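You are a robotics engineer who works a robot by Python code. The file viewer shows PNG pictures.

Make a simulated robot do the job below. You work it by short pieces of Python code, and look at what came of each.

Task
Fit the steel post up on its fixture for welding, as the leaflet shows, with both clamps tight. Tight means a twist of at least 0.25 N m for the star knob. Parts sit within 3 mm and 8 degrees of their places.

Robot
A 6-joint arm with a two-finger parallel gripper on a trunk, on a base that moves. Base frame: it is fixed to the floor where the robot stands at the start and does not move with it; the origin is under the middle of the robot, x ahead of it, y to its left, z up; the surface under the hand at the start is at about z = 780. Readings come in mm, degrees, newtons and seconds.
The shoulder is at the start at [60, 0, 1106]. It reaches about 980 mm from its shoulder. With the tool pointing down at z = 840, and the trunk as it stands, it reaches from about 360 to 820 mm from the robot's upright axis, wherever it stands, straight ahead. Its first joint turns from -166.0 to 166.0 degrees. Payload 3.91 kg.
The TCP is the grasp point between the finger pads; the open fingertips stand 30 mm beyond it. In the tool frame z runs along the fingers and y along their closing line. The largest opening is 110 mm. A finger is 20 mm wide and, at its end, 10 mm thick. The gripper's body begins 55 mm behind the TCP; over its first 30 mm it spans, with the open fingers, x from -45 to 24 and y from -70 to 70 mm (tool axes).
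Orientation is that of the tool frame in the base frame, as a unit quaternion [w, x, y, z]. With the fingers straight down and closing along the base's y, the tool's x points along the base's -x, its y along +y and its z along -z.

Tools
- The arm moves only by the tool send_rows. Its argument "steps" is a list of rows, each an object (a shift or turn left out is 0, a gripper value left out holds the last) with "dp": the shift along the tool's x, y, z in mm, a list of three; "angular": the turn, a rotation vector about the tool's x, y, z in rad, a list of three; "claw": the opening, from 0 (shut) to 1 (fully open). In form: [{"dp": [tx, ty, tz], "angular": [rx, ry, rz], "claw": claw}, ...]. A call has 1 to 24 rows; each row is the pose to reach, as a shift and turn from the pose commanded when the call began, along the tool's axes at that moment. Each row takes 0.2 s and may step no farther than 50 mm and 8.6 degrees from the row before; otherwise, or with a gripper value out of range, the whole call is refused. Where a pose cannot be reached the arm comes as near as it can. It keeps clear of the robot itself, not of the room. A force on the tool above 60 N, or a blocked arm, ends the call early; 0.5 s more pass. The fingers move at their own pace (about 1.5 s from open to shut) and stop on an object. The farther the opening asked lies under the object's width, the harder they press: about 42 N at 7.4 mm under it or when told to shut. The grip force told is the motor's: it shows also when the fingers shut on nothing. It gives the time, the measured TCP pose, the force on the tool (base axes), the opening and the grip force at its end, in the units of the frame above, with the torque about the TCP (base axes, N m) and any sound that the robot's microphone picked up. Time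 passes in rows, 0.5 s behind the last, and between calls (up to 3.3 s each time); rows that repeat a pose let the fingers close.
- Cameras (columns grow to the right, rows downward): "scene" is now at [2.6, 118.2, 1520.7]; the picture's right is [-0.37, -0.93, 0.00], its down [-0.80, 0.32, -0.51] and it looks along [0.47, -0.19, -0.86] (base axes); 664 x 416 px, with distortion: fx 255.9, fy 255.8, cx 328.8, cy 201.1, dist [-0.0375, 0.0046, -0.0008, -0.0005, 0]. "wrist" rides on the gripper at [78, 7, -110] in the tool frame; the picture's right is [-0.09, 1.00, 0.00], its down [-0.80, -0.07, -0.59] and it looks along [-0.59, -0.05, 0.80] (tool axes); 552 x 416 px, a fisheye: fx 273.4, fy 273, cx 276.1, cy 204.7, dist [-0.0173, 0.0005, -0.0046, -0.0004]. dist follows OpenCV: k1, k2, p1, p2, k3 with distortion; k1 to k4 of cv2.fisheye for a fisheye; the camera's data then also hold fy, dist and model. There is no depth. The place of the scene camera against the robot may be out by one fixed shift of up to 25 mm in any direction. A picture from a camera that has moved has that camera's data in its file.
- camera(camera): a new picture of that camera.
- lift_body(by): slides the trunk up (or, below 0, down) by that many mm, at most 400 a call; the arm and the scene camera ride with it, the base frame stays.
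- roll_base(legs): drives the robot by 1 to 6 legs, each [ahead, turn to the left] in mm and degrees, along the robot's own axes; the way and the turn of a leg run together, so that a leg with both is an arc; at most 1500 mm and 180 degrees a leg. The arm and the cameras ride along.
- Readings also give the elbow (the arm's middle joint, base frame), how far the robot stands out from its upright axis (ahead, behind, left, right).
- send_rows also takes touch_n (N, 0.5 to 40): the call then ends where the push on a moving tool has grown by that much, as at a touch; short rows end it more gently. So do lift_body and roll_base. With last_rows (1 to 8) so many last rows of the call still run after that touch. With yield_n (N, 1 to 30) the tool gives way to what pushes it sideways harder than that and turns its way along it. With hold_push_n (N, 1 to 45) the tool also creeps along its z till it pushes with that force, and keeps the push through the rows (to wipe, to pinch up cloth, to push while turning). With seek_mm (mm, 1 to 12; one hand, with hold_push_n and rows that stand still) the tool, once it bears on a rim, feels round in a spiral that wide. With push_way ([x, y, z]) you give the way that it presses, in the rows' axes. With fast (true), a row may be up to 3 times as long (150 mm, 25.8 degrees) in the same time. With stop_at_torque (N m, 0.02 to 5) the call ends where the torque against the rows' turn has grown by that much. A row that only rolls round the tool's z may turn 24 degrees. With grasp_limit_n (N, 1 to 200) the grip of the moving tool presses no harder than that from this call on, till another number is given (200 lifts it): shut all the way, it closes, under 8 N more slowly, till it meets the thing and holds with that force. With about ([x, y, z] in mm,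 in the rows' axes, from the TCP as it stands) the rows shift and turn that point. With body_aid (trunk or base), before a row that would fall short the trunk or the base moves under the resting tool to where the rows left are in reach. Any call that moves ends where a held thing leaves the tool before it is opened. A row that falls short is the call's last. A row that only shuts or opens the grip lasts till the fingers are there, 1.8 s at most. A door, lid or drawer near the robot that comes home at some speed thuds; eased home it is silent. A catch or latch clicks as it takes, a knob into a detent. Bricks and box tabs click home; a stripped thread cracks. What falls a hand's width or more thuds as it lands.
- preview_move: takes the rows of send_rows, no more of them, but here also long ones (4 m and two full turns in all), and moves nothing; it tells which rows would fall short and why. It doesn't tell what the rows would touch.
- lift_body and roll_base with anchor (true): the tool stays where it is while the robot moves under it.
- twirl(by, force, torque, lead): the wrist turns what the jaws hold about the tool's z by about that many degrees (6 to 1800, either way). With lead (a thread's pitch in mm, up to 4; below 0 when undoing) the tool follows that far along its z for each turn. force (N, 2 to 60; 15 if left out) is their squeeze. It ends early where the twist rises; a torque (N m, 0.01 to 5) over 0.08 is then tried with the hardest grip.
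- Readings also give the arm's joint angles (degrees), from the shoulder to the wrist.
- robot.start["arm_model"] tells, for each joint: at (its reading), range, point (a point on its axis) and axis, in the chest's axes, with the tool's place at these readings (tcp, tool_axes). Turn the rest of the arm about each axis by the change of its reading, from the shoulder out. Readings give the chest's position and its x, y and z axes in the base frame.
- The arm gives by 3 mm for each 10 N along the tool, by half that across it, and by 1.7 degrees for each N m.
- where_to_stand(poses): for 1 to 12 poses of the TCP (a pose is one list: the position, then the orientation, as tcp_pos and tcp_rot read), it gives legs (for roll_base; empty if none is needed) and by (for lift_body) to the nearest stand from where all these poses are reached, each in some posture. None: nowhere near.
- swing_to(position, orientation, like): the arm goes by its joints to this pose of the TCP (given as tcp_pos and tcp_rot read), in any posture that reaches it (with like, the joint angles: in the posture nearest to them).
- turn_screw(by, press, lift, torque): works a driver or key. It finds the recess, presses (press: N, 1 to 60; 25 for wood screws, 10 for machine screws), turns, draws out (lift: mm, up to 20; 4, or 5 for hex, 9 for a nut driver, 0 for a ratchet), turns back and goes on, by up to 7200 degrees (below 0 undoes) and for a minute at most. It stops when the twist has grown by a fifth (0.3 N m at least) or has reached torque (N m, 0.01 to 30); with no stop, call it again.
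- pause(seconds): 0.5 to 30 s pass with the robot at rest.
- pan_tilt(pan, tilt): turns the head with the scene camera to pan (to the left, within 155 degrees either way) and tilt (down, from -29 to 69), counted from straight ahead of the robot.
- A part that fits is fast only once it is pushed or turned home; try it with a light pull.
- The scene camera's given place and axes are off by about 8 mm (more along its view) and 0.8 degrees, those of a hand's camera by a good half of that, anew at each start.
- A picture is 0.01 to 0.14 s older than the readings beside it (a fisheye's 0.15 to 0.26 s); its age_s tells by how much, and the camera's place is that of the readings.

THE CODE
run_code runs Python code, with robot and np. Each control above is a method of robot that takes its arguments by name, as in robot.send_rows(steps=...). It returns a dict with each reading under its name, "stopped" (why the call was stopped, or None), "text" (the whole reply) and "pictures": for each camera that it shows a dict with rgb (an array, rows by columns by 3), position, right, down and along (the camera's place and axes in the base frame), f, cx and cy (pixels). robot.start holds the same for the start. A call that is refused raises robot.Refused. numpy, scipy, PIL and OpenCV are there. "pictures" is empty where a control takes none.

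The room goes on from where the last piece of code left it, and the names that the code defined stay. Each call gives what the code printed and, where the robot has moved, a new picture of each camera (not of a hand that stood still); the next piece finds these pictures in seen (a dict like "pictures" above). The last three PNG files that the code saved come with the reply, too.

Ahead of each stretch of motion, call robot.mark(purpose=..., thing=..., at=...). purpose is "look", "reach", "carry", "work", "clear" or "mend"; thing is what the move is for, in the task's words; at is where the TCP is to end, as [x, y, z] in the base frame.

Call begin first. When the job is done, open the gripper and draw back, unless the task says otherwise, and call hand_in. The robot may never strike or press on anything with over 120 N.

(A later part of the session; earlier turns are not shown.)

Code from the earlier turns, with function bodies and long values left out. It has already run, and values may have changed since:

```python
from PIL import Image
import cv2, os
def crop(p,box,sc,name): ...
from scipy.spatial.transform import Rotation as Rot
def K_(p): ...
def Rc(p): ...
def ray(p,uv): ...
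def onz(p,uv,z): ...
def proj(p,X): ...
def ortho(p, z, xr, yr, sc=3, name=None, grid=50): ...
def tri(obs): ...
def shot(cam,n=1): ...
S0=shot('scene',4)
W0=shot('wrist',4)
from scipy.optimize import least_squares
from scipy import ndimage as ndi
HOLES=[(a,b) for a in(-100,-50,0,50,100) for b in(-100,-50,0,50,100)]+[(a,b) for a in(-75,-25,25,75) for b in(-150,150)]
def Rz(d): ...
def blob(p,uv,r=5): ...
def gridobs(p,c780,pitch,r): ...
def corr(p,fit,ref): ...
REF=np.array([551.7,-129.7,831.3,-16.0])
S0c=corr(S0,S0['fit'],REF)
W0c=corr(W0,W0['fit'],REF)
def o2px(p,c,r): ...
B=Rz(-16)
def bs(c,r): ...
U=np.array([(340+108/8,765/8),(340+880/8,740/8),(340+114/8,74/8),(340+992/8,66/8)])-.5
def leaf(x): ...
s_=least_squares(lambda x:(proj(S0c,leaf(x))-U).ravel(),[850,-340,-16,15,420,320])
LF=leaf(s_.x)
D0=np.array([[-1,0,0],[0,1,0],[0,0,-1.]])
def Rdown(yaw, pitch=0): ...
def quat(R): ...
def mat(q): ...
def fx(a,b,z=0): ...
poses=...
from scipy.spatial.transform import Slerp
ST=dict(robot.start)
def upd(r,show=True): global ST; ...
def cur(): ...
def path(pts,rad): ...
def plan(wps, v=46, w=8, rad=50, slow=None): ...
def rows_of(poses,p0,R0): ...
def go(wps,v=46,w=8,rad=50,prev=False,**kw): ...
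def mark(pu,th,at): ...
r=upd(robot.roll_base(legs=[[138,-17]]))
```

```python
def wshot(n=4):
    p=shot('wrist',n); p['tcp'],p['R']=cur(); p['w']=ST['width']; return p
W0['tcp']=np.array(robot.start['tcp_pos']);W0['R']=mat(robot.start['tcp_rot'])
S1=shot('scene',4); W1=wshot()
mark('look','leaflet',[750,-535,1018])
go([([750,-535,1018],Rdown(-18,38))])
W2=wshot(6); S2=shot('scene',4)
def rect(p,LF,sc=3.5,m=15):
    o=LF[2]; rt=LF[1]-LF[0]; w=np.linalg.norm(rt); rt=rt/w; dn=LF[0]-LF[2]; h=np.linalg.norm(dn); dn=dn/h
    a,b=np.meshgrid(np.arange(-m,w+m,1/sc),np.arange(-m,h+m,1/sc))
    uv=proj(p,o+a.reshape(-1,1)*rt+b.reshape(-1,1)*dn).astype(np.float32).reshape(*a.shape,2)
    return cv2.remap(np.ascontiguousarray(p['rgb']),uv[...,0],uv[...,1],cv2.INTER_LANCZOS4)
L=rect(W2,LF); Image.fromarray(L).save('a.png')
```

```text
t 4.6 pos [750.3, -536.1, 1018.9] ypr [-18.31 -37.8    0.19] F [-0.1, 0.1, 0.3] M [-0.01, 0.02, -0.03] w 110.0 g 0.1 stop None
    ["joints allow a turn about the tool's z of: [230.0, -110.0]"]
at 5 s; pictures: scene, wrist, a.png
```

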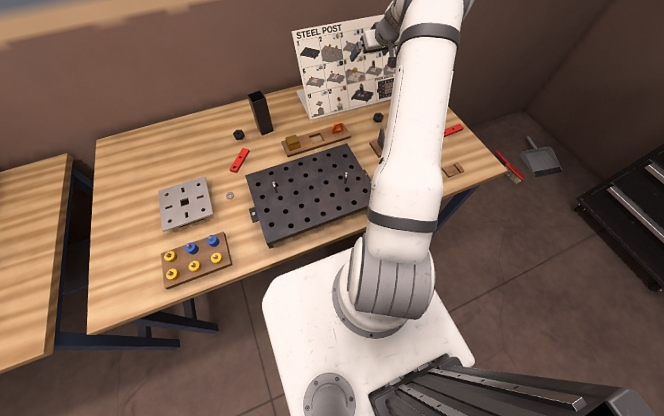

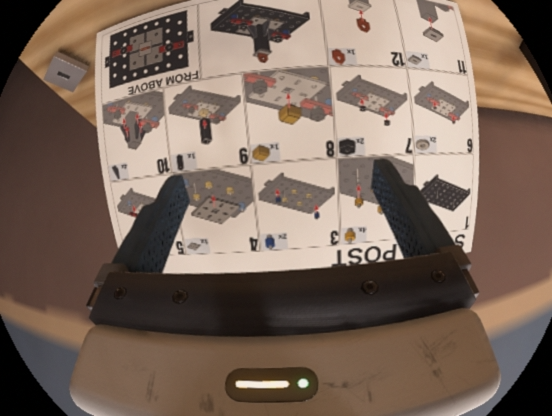

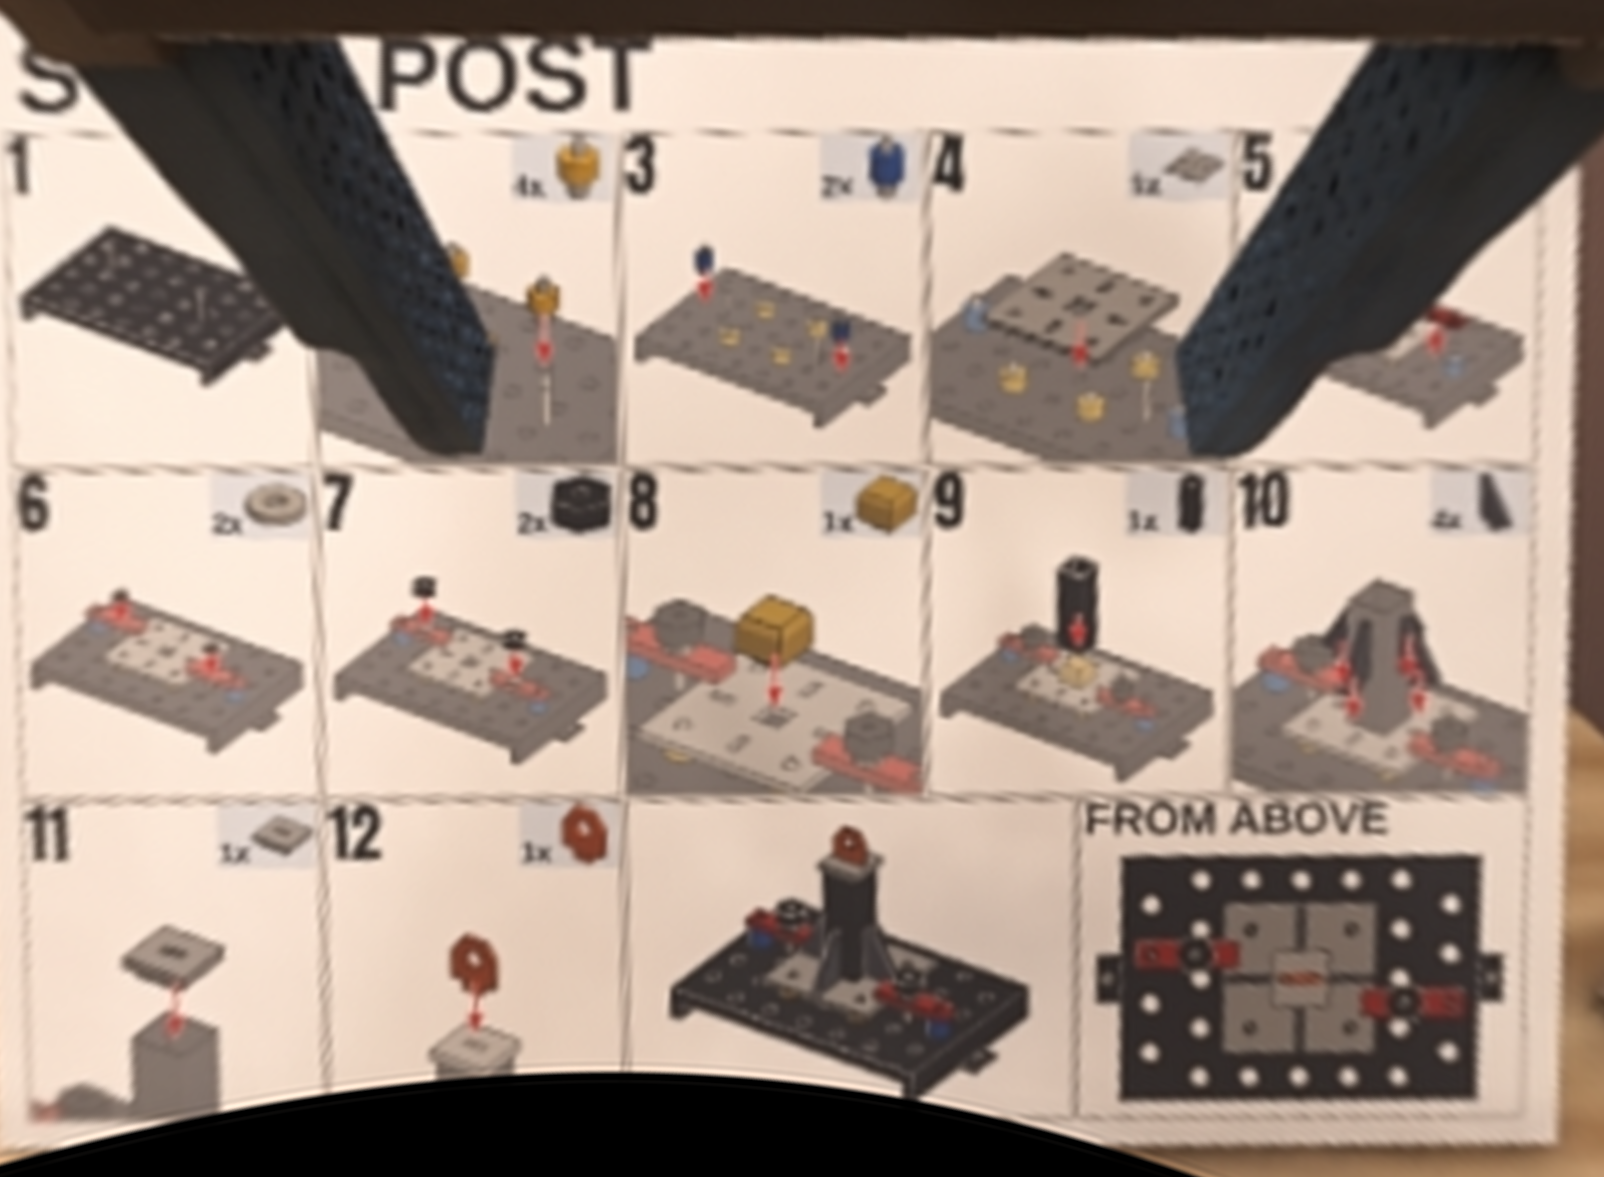

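```python
L=rect(W2,LF,10.5)
Lf=L.astype(float); Ls=np.clip(Lf+1.0*(Lf-cv2.GaussianBlur(Lf,(0,0),12)),0,255); Ls=(255*(Ls/255)**.7).astype(np.uint8)
def lc(x0,y0,x1,y1): return Ls[y0*3:y1*3,x0*3:x1*3]
Image.fromarray(lc(1080,830,1530,1120)).save('a.png')
Image.fromarray(np.hstack([lc(660,810,1040,1110),lc(1230,500,1530,800)])).resize((1530,675)).save('b.png')
ic=[lc(510,125,620,210),lc(820,125,930,210),lc(210,462,320,547),lc(515,462,625,547),lc(820,462,930,547),lc(1125,462,1235,547),lc(1425,462,1535,547),lc(215,795,325,880),lc(515,795,625,880),lc(720,585,830,670),lc(120,915,230,1000),lc(420,922,530,1007)]
Image.fromarray(np.vstack([np.hstack(ic[i*4:i*4+4]) for i in range(3)])).save('c.png')
```

```text
at 5 s; pictures: a.png, b.png, c.png
```

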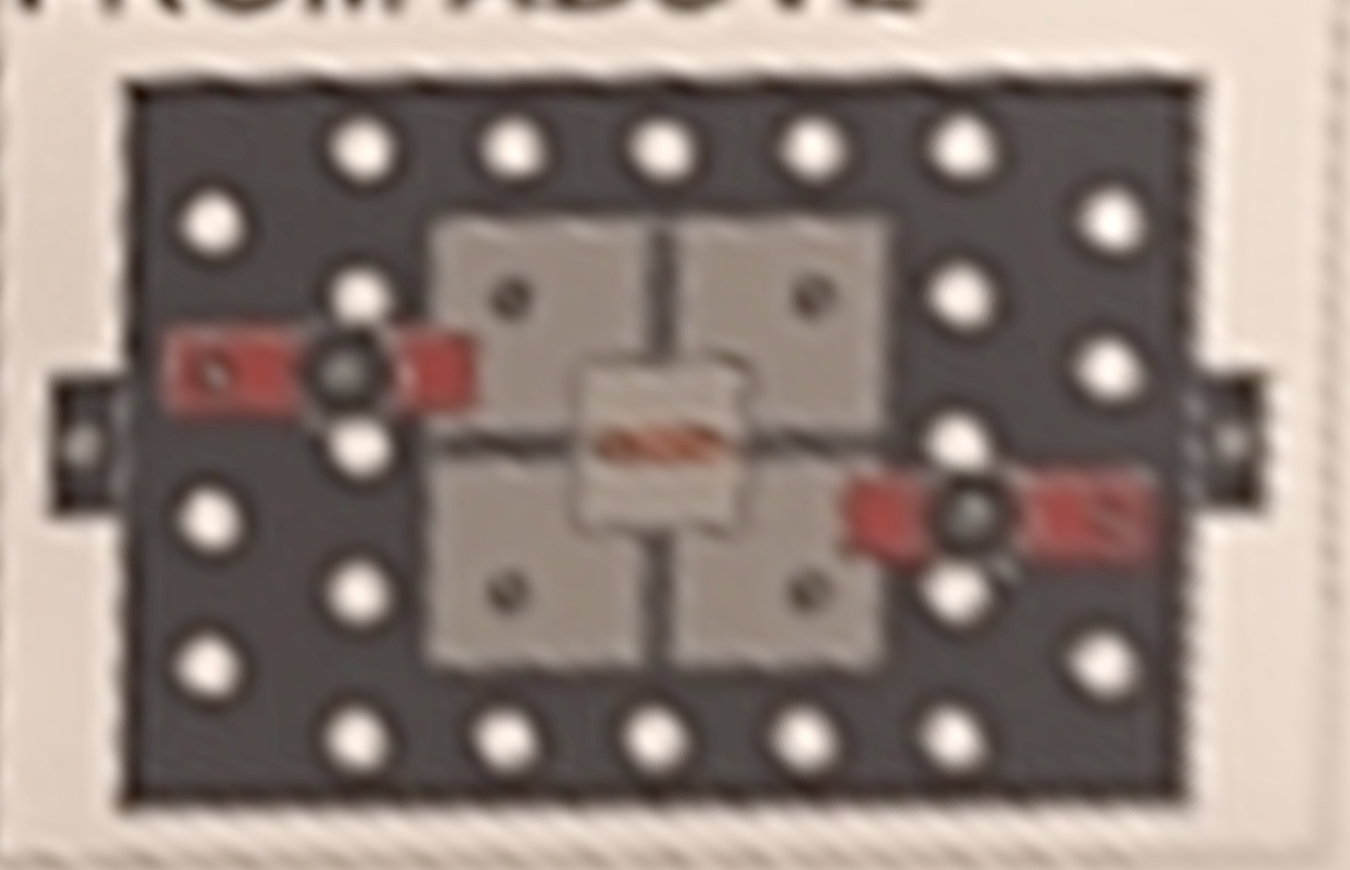

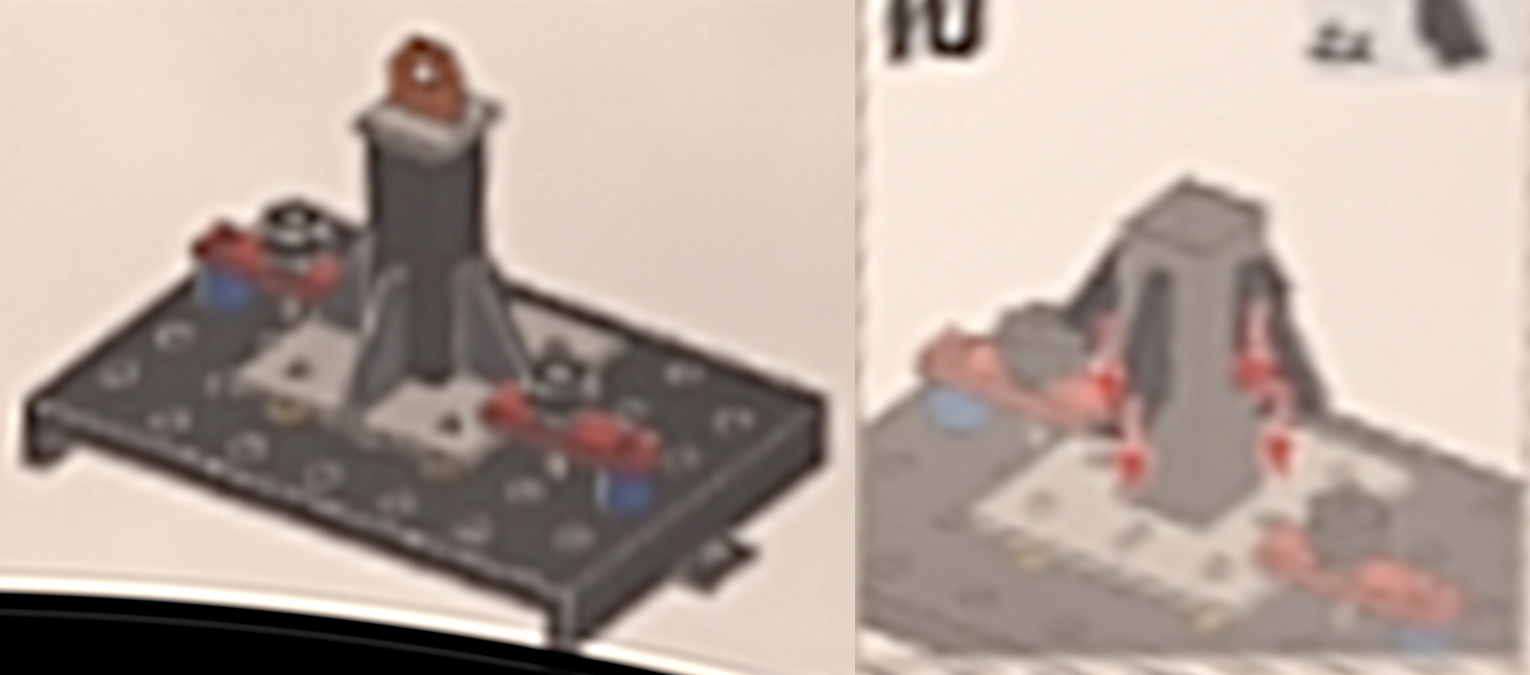

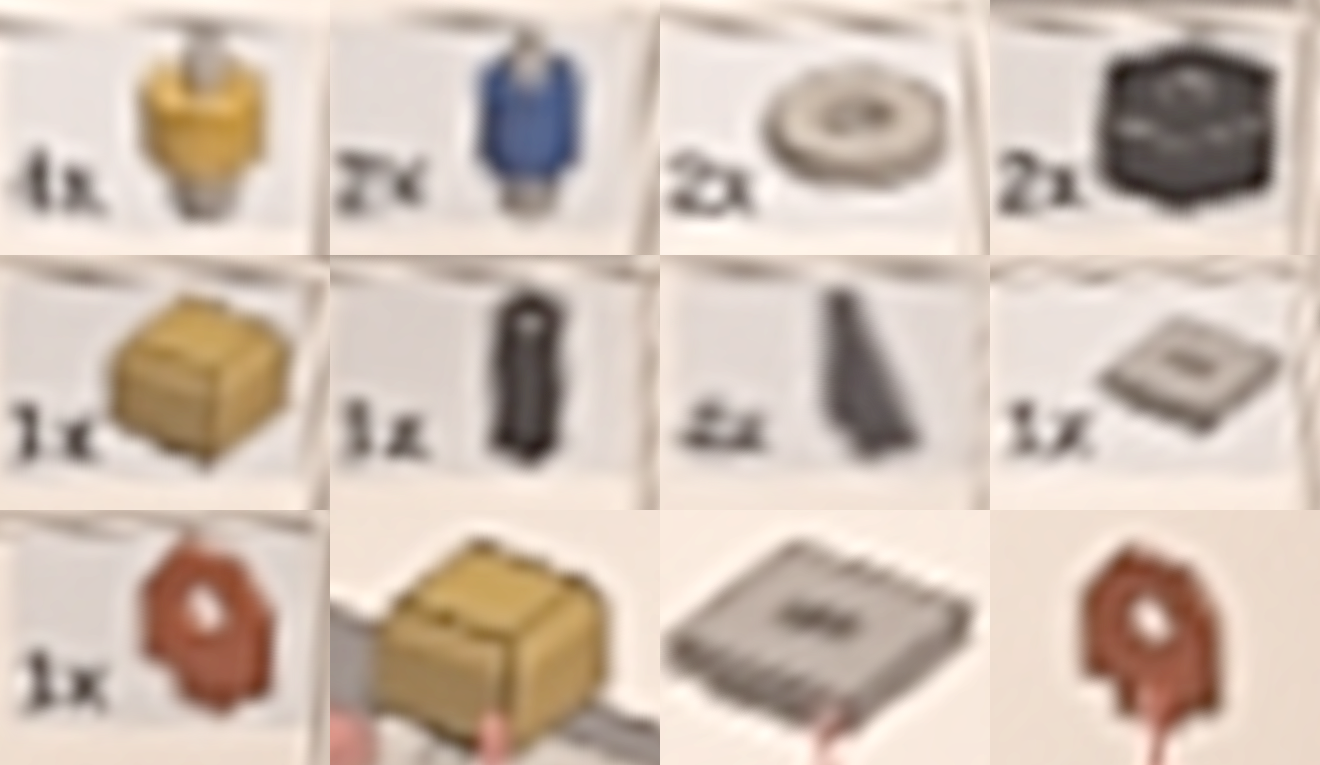

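```python
def tool2w(p,X): return p['tcp']+np.array(X,float)@p['R'].T
for p in (W0,W1,W2): print(p['R'].T@(p['position']-p['tcp']), (p['R'].T@Rc(p)).T.ravel()*100)
def view(p,box,sc,name=None,pts=None,lines=None,gam=1):
    im=np.array(Image.fromarray(p['rgb']).crop(box).resize((int((box[2]-box[0])*sc),int((box[3]-box[1])*sc)),Image.BICUBIC))
    im=np.ascontiguousarray((255*(im/255.)**gam).astype(np.uint8))
    tf=lambda X:(proj(p,X)+.5-np.array(box[:2]))*sc-.5
    if pts is not None:
        for u in tf(pts): cv2.drawMarker(im,tuple(int(round(a)) for a in u),(0,255,0),cv2.MARKER_CROSS,9,1)
    for l in lines or []: cv2.polylines(im,[np.round(tf(l)*16).astype(np.int32)],False,(0,255,0),1,cv2.LINE_AA,4)
    if name: Image.fromarray(im).save(name)
    return im
fl=[tool2w(W2,[(10,s*55,-55),(10,s*55,0),(10,s*55,30),(-10,s*55,30),(-10,s*55,0),(-10,s*55,-55)]) for s in(1,-1)]+[tool2w(W2,[(10,s*55,30),(10,s*65,30)]) for s in(1,-1)]
view(W2,(80,140,490,310),3.8,'a.png',lines=fl,gam=.6)
def gridobs(p,r,ref=None,tol=4):
    out=[]
    for a,b in HOLES:
        X=fx(a,b) if ref is None else ref[:3]+Rz(ref[3])@np.array([a,b,0.])
        u=proj(p,X)[0]; rr=r or 1.25*np.linalg.norm(proj(p,X+np.array([[8,0,0],[0,8,0],[5.7,5.7,0],[5.7,-5.7,0]]))-u,axis=1).max()+1
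        c=blob(p,u,rr)
        if c is not None and np.linalg.norm(c-u)<tol: out.append(((a,b),c))
    return out
def fitgrid(p,o):
    G=np.array([[a,b,0] for (a,b),c in o],float); U=np.array([c for _,c in o])
    f=lambda x:(proj(p,x[:3]+Rot.from_euler('zyx',x[3:],degrees=True).apply(G))-U).ravel()
    s_=least_squares(f,[*REF,0,0],loss='soft_l1',f_scale=.2); print(len(o),s_.x,np.abs(s_.fun).mean().round(2),np.abs(s_.fun).max().round(2)); return s_.x
for p in (S1,S2): p['fit']=fitgrid(p,gridobs(p,4,np.array([553,-127,856,-16])))
W1['fit']=fitgrid(W1,gridobs(W1,None))
S1c=corr(S1,S1['fit'],REF);S2c=corr(S2,S2['fit'],REF)
view(S2,(150,170,250,295),9,'b.png')
view(S0,(185,115,275,205),11,'c.png')
```

```text
[  76.6     5.48 -111.31] [ -8.81  99.61  -0.06 -80.17  -7.13 -59.35 -59.12  -5.18  80.48]
[  77.9     7.11 -110.65] [ -8.78  99.61   0.01 -80.15  -7.07 -59.38 -59.16  -5.21  80.46]
[  79.26    6.87 -110.81] [ -8.69  99.62  -0.27 -80.15  -7.15 -59.38 -59.17  -4.95  80.46]
30 [ 553.47 -129.83  855.66  -15.96   -0.65   -0.04] 0.05 0.14
29 [ 553.37 -129.46  855.81  -15.97   -0.67   -0.12] 0.05 0.14
28 [ 550.44 -127.77  830.63  -15.84   -0.09    0.1 ] 0.11 2.3
at 5 s; pictures: a.png, b.png, c.png
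```

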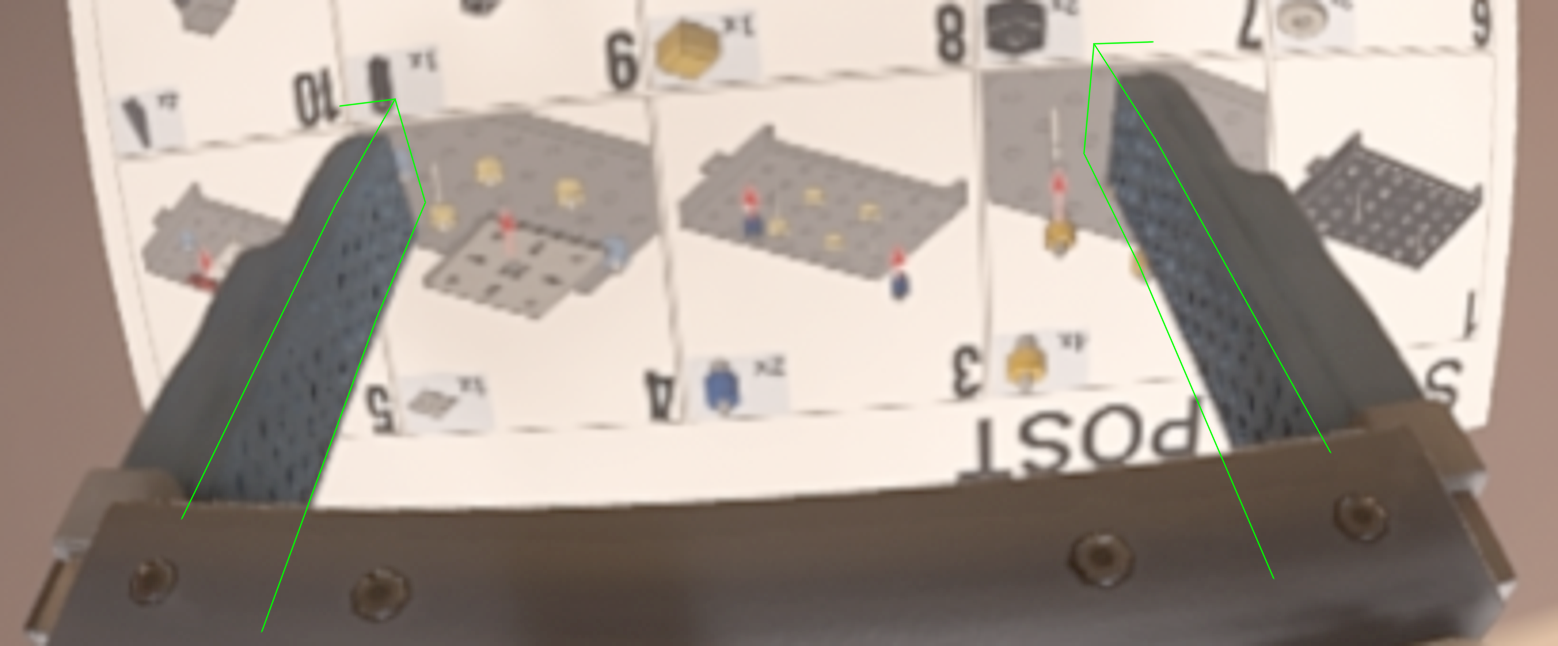

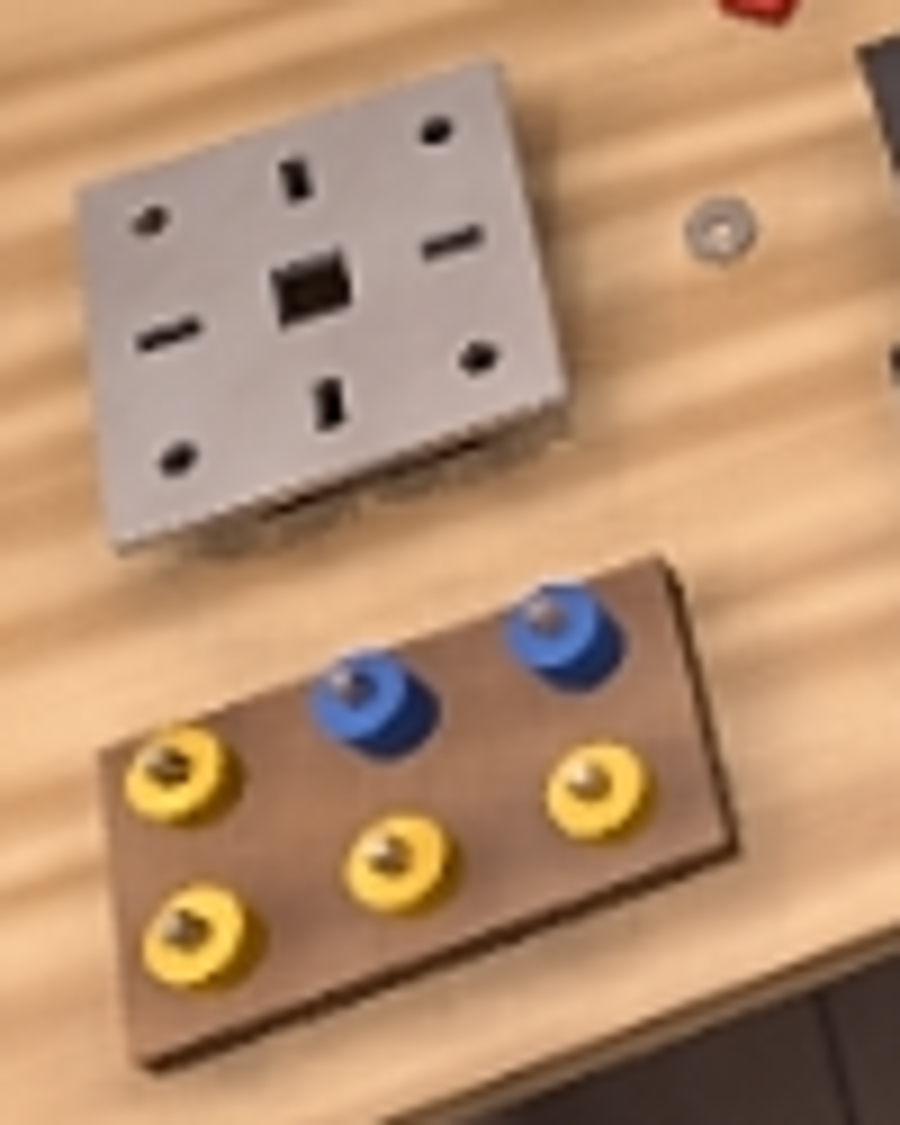

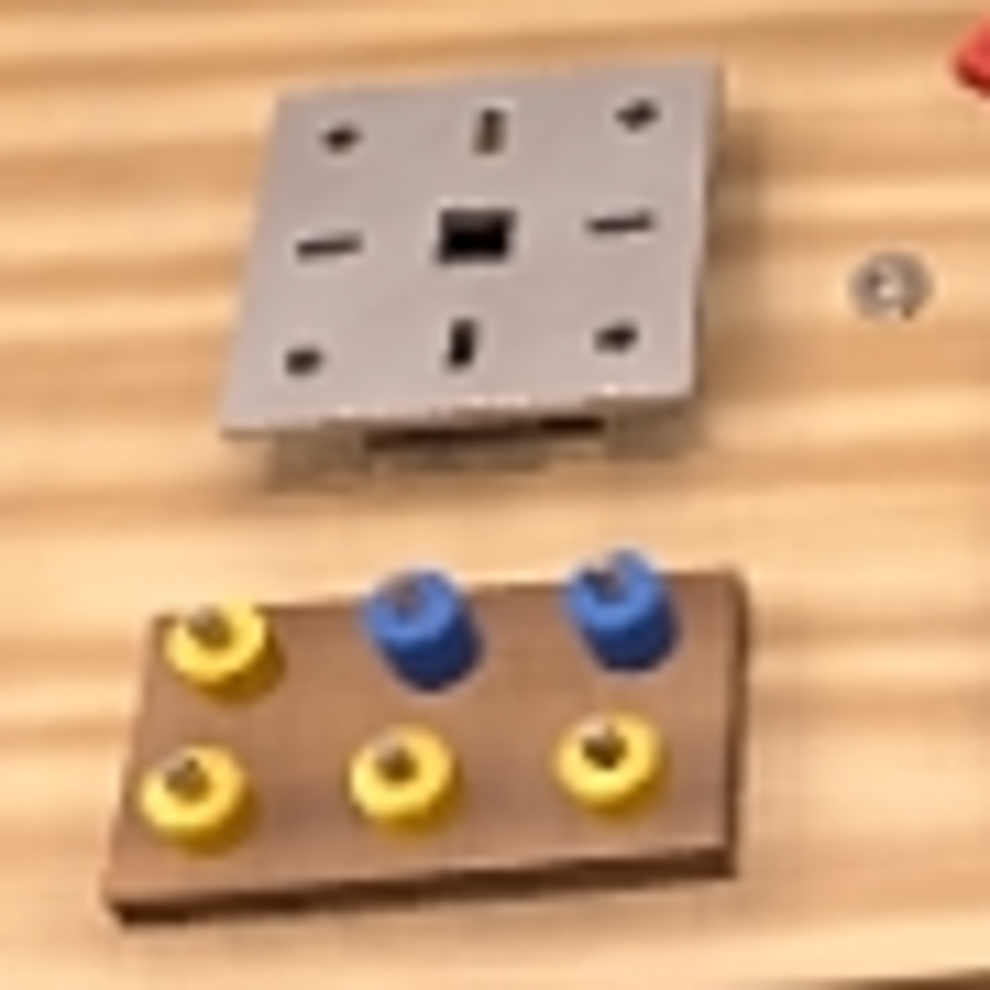

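```python
def vp(box,sc,c,r): return np.array([box[0]+(c+.5)/sc-.5,box[1]+(r+.5)/sc-.5])
FT=np.array([vp((80,140),3.8,*u) for u in[(387,132),(417,232),(1119,73),(1108,182)]])
HE0t=np.array([78,6.6,-110.7]); HE0R=Rot.from_matrix([p['R'].T@Rc(p) for p in(W0,W1,W2)]).mean().as_matrix()
HE=[HE0t.copy(),HE0R.copy()]
def campose(p,t,R,he=None):
    he=he or HE; q=dict(p); q['position']=t+R@he[0]; M=R@he[1]; q['right'],q['down'],q['along']=M.T; q['tcp']=t;q['R']=R; return q
CAL=[]
for p in(W0,W1): p['obs']=gridobs(p,None); CAL.append(p)
def bundle():
    global HE,REF
    n=len(CAL)
    def f(x):
        he=[HE0t+x[:3],Rot.from_rotvec(np.radians(x[3:6])).as_matrix()@HE0R]; ref=x[6:10]; hw=x[10]
        res=[x[:3]/4,x[3:6]/.45,[(hw-9.5)/1,(x[11]-30)/.7,(x[12]-55)/.3]]
        q=campose(W0,np.zeros(3),np.eye(3),he)
        res.append(((proj(q,[(hw,-x[12],x[11]),(-hw,-x[12],x[11]),(hw,x[12],x[11]),(-hw,x[12],x[11])])-FT)/.6).ravel())
        for i,p in enumerate(CAL):
            d=x[13+6*i:19+6*i]; q=campose(p,p['tcp']+d[:3],Rot.from_rotvec(np.radians(d[3:])).as_matrix()@p['R'],he)
            G=np.array([[a,b,0] for (a,b),c in p['obs']],float)@Rz(ref[3]).T+ref[:3]; U=np.array([c for _,c in p['obs']])
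            e=((proj(q,G)-U)/.2).ravel(); res+= [np.sign(e)*np.sqrt(2*np.log1p(e*e/2)),d[:3]/.45,d[3:]/.12]
        return np.concatenate(res)
    x0=np.r_[HE[0]-HE0t,np.degrees(Rot.from_matrix(HE[1]@HE0R.T).as_rotvec()),REF,9.5,30,55,np.zeros(6*n)]
    s_=least_squares(f,x0); x=s_.x; sd=np.sqrt(np.diag(np.linalg.inv(s_.jac.T@s_.jac)))
    HE=[HE0t+x[:3],Rot.from_rotvec(np.radians(x[3:6])).as_matrix()@HE0R]; REF=x[6:10].copy()
    print('x',x[:13],'\nsd',sd[:13],'\nfinger',s_.fun[9:17]*.6); print(x[13:].reshape(-1,6)[-8:])
bundle()
S0c,S1c,S2c=[corr(p,p['fit'],REF) for p in(S0,S1,S2)]; W0c,W1c=[corr(p,p['fit'],REF) for p in(W0,W1)]
A_=[(598,791),(398,862),(194,935),(175,772),(553,629),(358,698)];B_=[(609,757),(401,772),(193,789),(216,638),(614,591),(412,611)]
for a,b in zip(A_,B_): print(tri([(S2c,vp((150,170),9,*a)),(S0c,vp((185,115),11,*b))]))
print(tri([(S2c,vp((150,170),9,727,838)),(S0c,vp((185,115),11,726,845))]))
```

```text
x [   1.52   -0.4     8.68    0.05    0.01    0.14  549.25 -129.25  822.09  -16.04    9.52   29.73   55.11] 
sd [0.58 0.47 1.06 0.1  0.11 0.18 1.17 0.86 1.27 0.2  0.21 0.69 0.29] 
finger [-0.14 -0.15  0.27  0.12  0.01  0.18 -0.18 -0.22]
[[-0.09 -0.04 -0.03  0.05 -0.02  0.04]
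 [ 0.09  0.04  0.03 -0.05  0.02 -0.05]]
(array([531.45, 206.9 , 814.  ]), [array([-0., -0.]), array([ 0., -0.])])
(array([548.71, 264.28, 814.13]), [array([ 0., -0.]), array([-0., -0.])])
(array([566.74, 322.18, 812.46]), [array([ 0.1, -0. ]), array([-0.1, -0. ])])
(array([617.62, 307.29, 813.84]), [array([-0.1,  0. ]), array([ 0.1, -0. ])])
(array([581.69, 192.24, 824.16]), [array([ 0.2, -0.1]), array([-0.2,  0. ])])
(array([601.65, 250.67, 818.72]), [array([ 0.3, -0.1]), array([-0.2, -0. ])])
(array([503.06, 184.66, 794.76]), [array([ 0.2, -0.1]), array([-0.2,  0. ])])
at 5 s; pictures: none, as the robot has not moved
```

```python
CMD=[*cur(),1]
def meas(): return np.array(ST['tcp_pos'],float),mat(ST['tcp_rot'])
def cur(): return CMD[0].copy(),CMD[1].copy()
def resync(): 
    global CMD
    p,R=meas(); CMD=[p,R,1]
def after(r,p,R):
    global CMD
    pm,Rm=meas(); e=pm-p; er=Rot.from_matrix(Rm@R.T).as_rotvec()
    if r['stopped']: resync(); return
    print('    meas-cmd',e,np.degrees(er))
    if np.linalg.norm(r['force'])>3: CMD=[p,R,CMD[2]]; return
    if np.linalg.norm(e)>3: resync(); return
    n=min(CMD[2]+1,4); CMD=[p+e/n,Rot.from_rotvec(er/n).as_matrix()@R,n]
def send(ps,**kw):
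    p0,R0=cur()
    while ps:
        ch,ps=ps[:24],ps[24:]
        r=upd(robot.send_rows(steps=rows_of(ch,p0,R0),**kw),show=not ps)
        p0,R0=ch[-1][:2]
        if r['stopped']:
            if ps: upd(r)
            break
    if 'hold_push_n' in kw or 'yield_n' in kw: resync()
    else: after(r,p0,R0)
    return r
def go(wps,v=46,w=8,rad=50,prev=False,grip=None,**kw):
    ps=plan(wps,v,w,rad); p0,R0=cur()
    if prev:
        k=int(np.ceil(len(ps)/24)); print(len(ps),robot.preview_move(steps=rows_of(ps[::-1][::k][::-1],p0,R0))['text']); return
    if grip is not None: ps.append((ps[-1][0],ps[-1][1],grip))
    return send(ps,**kw)
def wshot(n=4):
    p=shot('wrist',n); t,R=meas(); 
    Rg=Rc(p)@HE0R.T; tg=p['position']-Rg@HE0t
    p['tg']=tg; p['Rg']=Rg; p['cmd']=cur(); p['w']=ST['width']
    return campose(p,t,Rot.from_matrix([R,Rg]).mean().as_matrix())
mark('reach','yellow pin 1',[531,207,828])
go([([660,-300,1020],Rdown(-16,10),110),([531,207,960],Rdown(-16),44),([531,207,895],None,44)],rad=65)
W3=wshot(); S3=shot('scene',4); print(W3['tg'])
```

```text
t 9.0 pos [527.7, 207.4, 892.0] ypr [-15.98  -0.02  -0.11] F [0.6, -0.5, 0.7] M [-0.03, 0.01, 0.01] w 44.0 g 0.2 stop None
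    ["joints allow a turn about the tool's z of: [120.0, -220.0]"]
    meas-cmd [-3.3  0.4 -3. ] [-0.11  0.02  0.02]
[529.12 208.13 891.14]
at 9 s; pictures: scene, wrist
```

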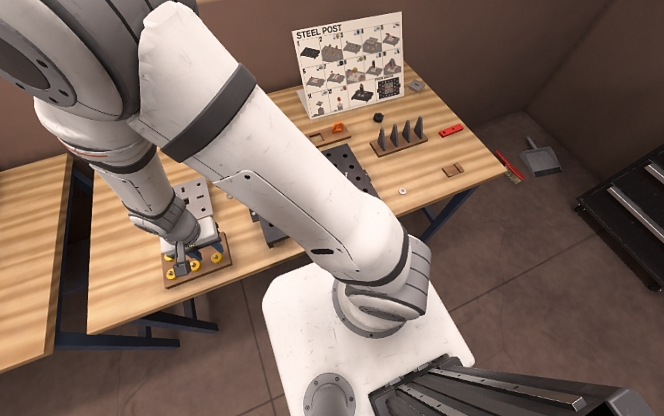

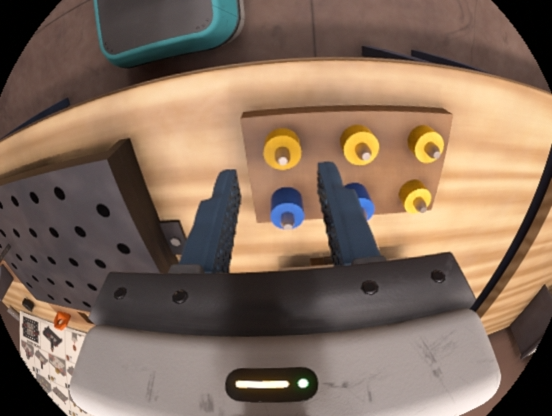

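```python
KP=np.diag([.45**2]*3+[np.radians(.1)**2]*3); KR=np.diag([.5**2]*3+[np.radians(.13)**2]*3)
def resync(rot=False):
    global CMD,KP
    p,R=meas()
    if rot or np.degrees(Rot.from_matrix(R@CMD[1].T).magnitude())>.45: CMD=[p,R,1]; KP=KR.copy()
    else: CMD=[p,Rot.from_matrix([R,CMD[1]]).mean().as_matrix(),1]; KP=KR.copy()
def after(r,p,R):
    global CMD,KP
    if r['stopped']: resync(); return
    d=p-CMD[0]; F=np.eye(6); F[:3,3:]=-np.array([[0,-d[2],d[1]],[d[2],0,-d[0]],[-d[1],d[0],0]])
    l=min(np.linalg.norm(d),400)/400
    KP=F@KP@F.T+np.diag([(.05+.3*l)**2]*3+[np.radians(.01+.04*l)**2]*3)
    pm,Rm=meas(); e=np.r_[pm-p,Rot.from_matrix(Rm@R.T).as_rotvec()]
    print('    meas-cmd',e[:3],np.degrees(e[3:]))
    if np.linalg.norm(r['force'])>2.5: CMD=[p,R,1]; return
    if np.linalg.norm(e[:3])>5 or np.degrees(np.linalg.norm(e[3:]))>.7: CMD=[p,R,1]; resync(); return
    Kk=KP@np.linalg.inv(KP+KR); x=Kk@e; KP=(np.eye(6)-Kk)@KP
    CMD=[p+x[:3],Rot.from_rotvec(x[3:]).as_matrix()@R,1]
def circ(c,r,n=40): t=np.linspace(0,2*np.pi,n); return np.array(c,float)+np.c_[r*np.cos(t),r*np.sin(t),0*t]
W3['obs']=gridobs(W3,None); print(len(W3['obs'])); CAL.append(W3); bundle(); W3=campose(W3,W3['tcp'],W3['R'])
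view(W3,(230,95,460,245),6.5,'a.png',lines=[circ((531.5,207,814),14),circ((548.7,264.3,814),14),circ((566.7,322,814),14),circ((617.6,307.3,814),14),circ((581.7,192.2,824),14)])
view(W3,(0,120,200,320),5,'b.png',pts=[fx(a,b) for a,b in HOLES])
```

```text
19
x [   1.4    -0.21    8.63    0.08    0.06    0.2   549.77 -129.76  821.64  -16.16    9.51   29.74   55.11] 
sd [0.55 0.31 1.06 0.08 0.09 0.08 0.61 0.44 1.14 0.07 0.21 0.69 0.29] 
finger [-0.14 -0.08  0.29  0.17 -0.    0.12 -0.16 -0.27]
[[-0.02 -0.04 -0.13  0.06 -0.03 -0.02]
 [ 0.03 -0.05 -0.04 -0.05  0.   -0.1 ]
 [-0.01  0.09  0.17 -0.    0.03  0.1 ]]
at 9 s; pictures: a.png, b.png
```

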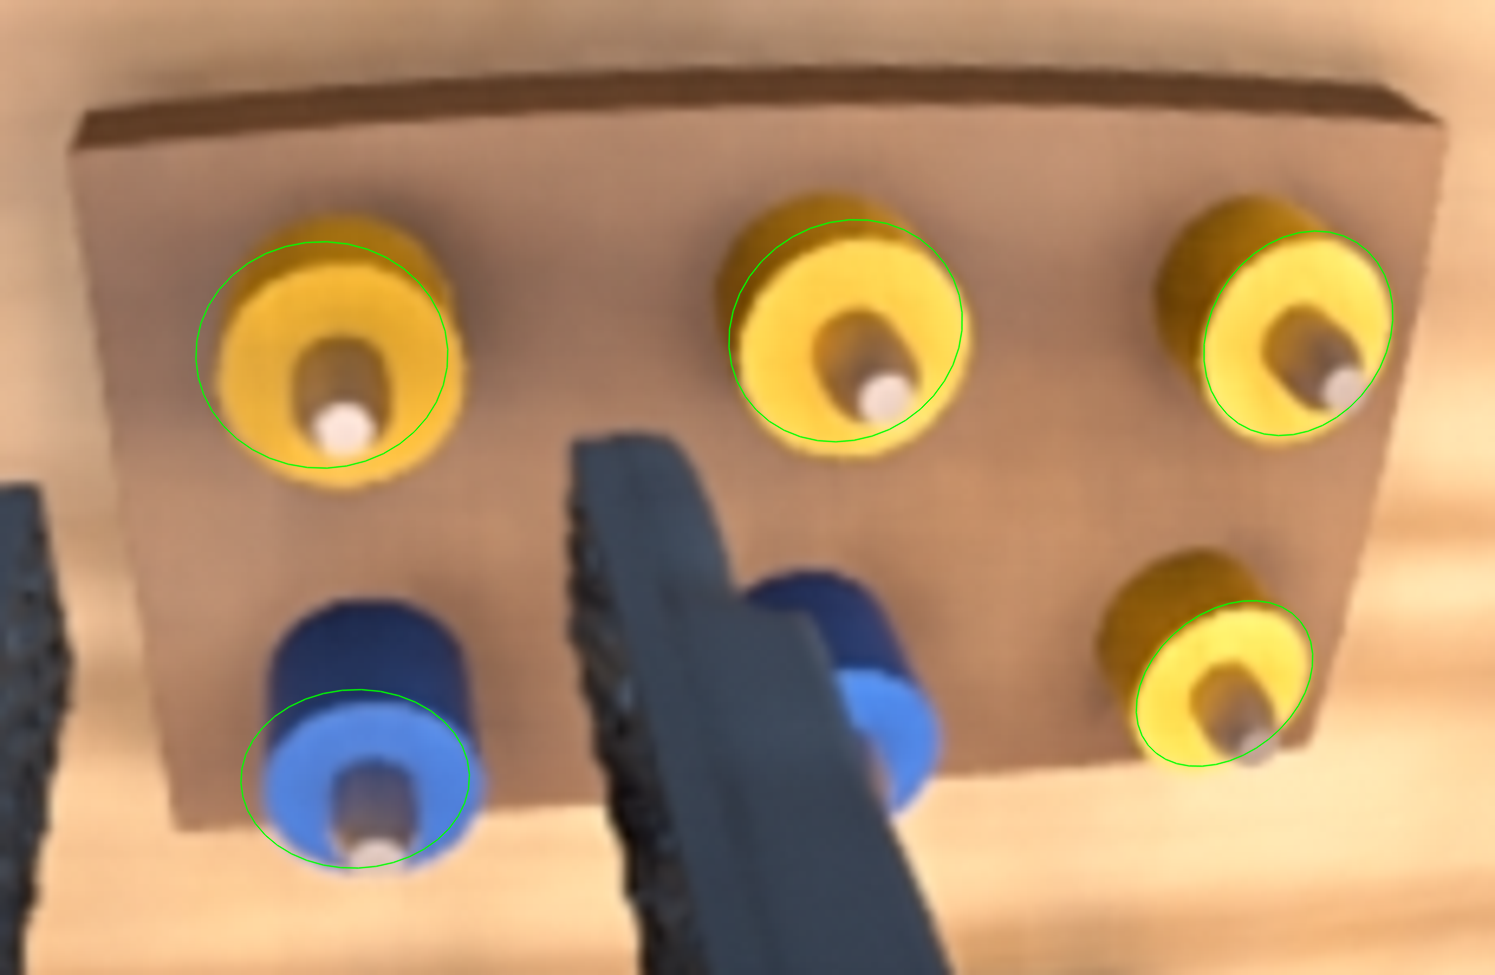

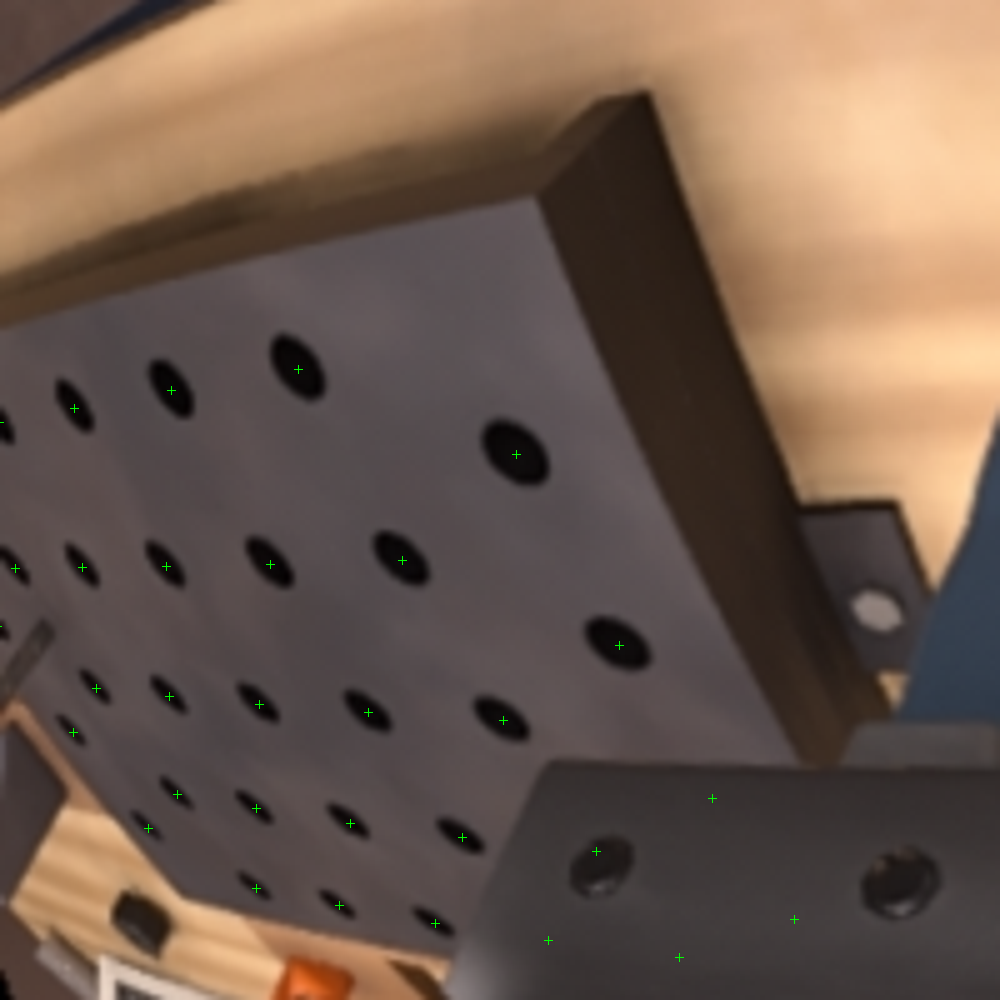

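```python
def refix(p):
    q=dict(p); o=p.get('obs') or gridobs(p,4); q['obs']=o
    G=np.array([fx(a,b) for (a,b),c in o]); U=np.array([c for _,c in o])
    if 'tcp' in p: q=campose(q,p['tcp'],p['R']); sp,sr=.5,.12
    else: sp,sr=3,.5
    def mk(d):
        w=dict(q); M=Rot.from_rotvec(np.radians(d[3:])).as_matrix()
        if 'tcp' in q: return campose(q,q['tcp']+d[:3],M@q['R'])
        w['position']=q['position']+d[:3]
        for k in('right','down','along'): w[k]=M@q[k]
        return w
    def f(d):
        e=((proj(mk(d),G)-U)/.15).ravel(); return np.r_[np.sign(e)*np.sqrt(2*np.log1p(e*e/2)),d[:3]/sp,d[3:]/sr]
    s0=least_squares(lambda d:np.r_[((proj(mk(d),G)-U)/.3).ravel(),d[:3]/sp,d[3:]/sr],np.zeros(6),loss='soft_l1')
    s_=least_squares(f,s0.x); print('refix',len(o),s_.x,np.median(np.abs(proj(mk(s_.x),G)-U)).round(2)); return mk(s_.x)
S0c,S1c,S2c=[refix(p) for p in(S0c,S1c,S2c)]; W0c,W1c,W3c=[refix(p) for p in(W0,W1,W3)]
def edges(p,X,T,rng):
    u=proj(p,X); t=proj(p,X+T*.1)-u; t/=np.linalg.norm(t,axis=1,keepdims=True); n=np.c_[-t[:,1],t[:,0]]
    s=np.arange(-rng-1,rng+1.01,.25); Q=(u[:,None]+n[:,None]*s[None,:,None]).astype(np.float32)
    v=cv2.remap(p['rgb'].astype(np.float32),Q[...,0],Q[...,1],cv2.INTER_CUBIC)
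    g=np.linalg.norm(ndi.gaussian_filter1d(v,2,axis=1,order=1),axis=2)*4; g[:,:4]=0; g[:,-4:]=0
    k=g.argmax(1); return u+n*s[k][:,None],n,g.max(1)*((k>4)&(k<len(s)-5))
def efit(ps,model,x0,rngs=(4,2,1.5),prior=None,thr=4,q=False):
    x=np.array(x0,float)
    if isinstance(ps,dict): ps=[ps]
    for rng in rngs:
        X,T=model(x); E=[edges(p,X,T,rng if p['model']=='fisheye' else min(rng,1.5)) for p in ps]
        def f(x):
            X,_=model(x); r=[((proj(p,X)-e)*n).sum(1)*(g>thr) for p,(e,n,g) in zip(ps,E)]
            return np.concatenate(r+([] if prior is None else [.3*(x-x0)/np.array(prior)]))
        s_=least_squares(f,x,loss='cauchy',f_scale=.3*rng/1.5); x=s_.x
    if not q: print('efit',x,'res',np.median(np.abs(s_.fun)).round(2),'n',[int((g>thr).sum()) for e,n,g in E])
    return x
def arc(c,r,a0=0,a1=360,n=48):
    t=np.radians(np.linspace(a0,a1,n)); return np.array(c,float)+np.c_[r*np.cos(t),r*np.sin(t),0*t],np.c_[-np.sin(t),np.cos(t),0*t]
def seg(a,b,n=14,m=.12):
    a,b=np.array(a,float),np.array(b,float); t=np.linspace(m,1-m,n)[:,None]; return a+(b-a)*t,np.tile((b-a)/np.linalg.norm(b-a),(n,1))
def cat(l): return np.vstack([a for a,b in l]),np.vstack([b for a,b in l])
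for c in[(534.5,208.5,814),(551,265,814),(568,321.5,814),(619,307,814),(583.5,193.5,824)]:
    efit([W3c,S2c,S0c],lambda x:arc(x[:3],x[3]),[*c,14],(2.5,1.5,1.5))
print(tri([(S2c,vp((150,170),9,727,838)),(S0c,vp((185,115),11,726,845)),(W3c,vp((230,95),6.5,68,152))]))
print(tri([(S2c,vp((150,170),9,137,1055)),(S0c,vp((185,115),11,103,903)),(W3c,vp((230,95),6.5,1447,123))]))
for u in[(537,197),(649,92)]:
    for z in(821.6,770,775,780): print(u,z,Rz(-REF[3])@(onz(W3c,vp((0,120),5,*u),z)-REF[:3]))
efit(W3c,lambda x:arc([*x[:2],REF[2]],x[2]),[*fx(-75,150)[:2],7])
```

```text
refix 26 [ 0.89  0.08 -0.37  0.03 -0.01 -0.11] 0.04
refix 30 [ 0.82  0.07 -0.46  0.01 -0.01 -0.11] 0.06
refix 29 [ 0.77  0.03 -0.46  0.02 -0.02 -0.11] 0.05
refix 20 [-0.05 -0.08 -0.24  0.07 -0.04 -0.02] 0.04
refix 28 [ 0.02 -0.03 -0.05 -0.05  0.   -0.11] 0.04
refix 19 [-0.05  0.17  0.27  0.01  0.04  0.11] 0.04
efit [536.68 207.59 809.4   14.2 ] res 0.02 n [48, 48, 34]
efit [553.8  265.85 808.95  14.26] res 0.18 n [48, 48, 38]
efit [566.72 321.32 815.25  13.9 ] res 0.01 n [48, 44, 42]
efit [619.26 307.42 812.92  13.86] res 0.24 n [45, 39, 41]
efit [588.37 192.55 818.21  14.02] res 0.02 n [48, 46, 46]
(array([505.03, 184.79, 792.37]), [array([ 0.1, -0. ]), array([-0.2,  0.2]), array([-0.5,  1.1])])
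(array([552.07, 355.89, 796.98]), [array([-0.4,  0.8]), array([ 0.1, -0.5]), array([-1.3,  0.2])])
(537, 197) 821.6 [-124.88  180.56   -0.04]
(537, 197) 770 [-104.03  137.68  -51.64]
(537, 197) 775 [-106.05  141.83  -46.64]
(537, 197) 780 [-108.07  145.99  -41.64]
(649, 92) 821.6 [-138.52  208.99   -0.04]
(649, 92) 770 [-121.74  174.61  -51.64]
(649, 92) 775 [-123.37  177.94  -46.64]
(649, 92) 780 [-124.99  181.28  -41.64]
efit [519.52  35.06   7.75] res 0.0 n [48]
at 9 s; pictures: none, as the robot has not moved
```

```python
PIN=[]
for c in[(535.5,208,812),(552,265.5,812),(569,322,812),(620,308,812),(585,193,822)]:
    x=efit([W3c],lambda x:arc([*x[:2],c[2]],x[2]),[*c[:2],14],(2.5,1.5,1.5)); PIN.append(np.array([*x[:2],c[2]]))
print([Rz(16)@(p-PIN[0]) for p in PIN])
def cyl(c,r,z0,z1): return [circ((*c[:2],z0),r),circ((*c[:2],z1),r)]
ls=sum([cyl(c,14,796,c[2])+[circ(c+[0,0,14],3)] for c in PIN],[])
view(S2c,(155,228,235,292),14,'a.png',lines=ls)
view(W0c,(492,170,552,230),16,'b.png',lines=ls)
view(W3c,(230,95,460,245),6.5,'c.png',lines=ls);
```

```text
efit [535.53 207.97  14.01] res 0.04 n [48]
efit [552.16 265.41  14.07] res 0.01 n [48]
efit [568.84 322.94  14.13] res 0.01 n [48]
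efit [620.11 307.89  13.92] res 0.12 n [45]
efit [585.49 193.48  13.74] res 0.02 n [48]
[array([0., 0., 0.]), array([ 0.16, 59.8 ,  0.  ]), array([  0.33, 119.7 ,   0.  ]), array([ 53.76, 119.36,   0.  ]), array([52.02, -0.15, 10.  ])]
at 9 s; pictures: a.png, b.png, c.png
```

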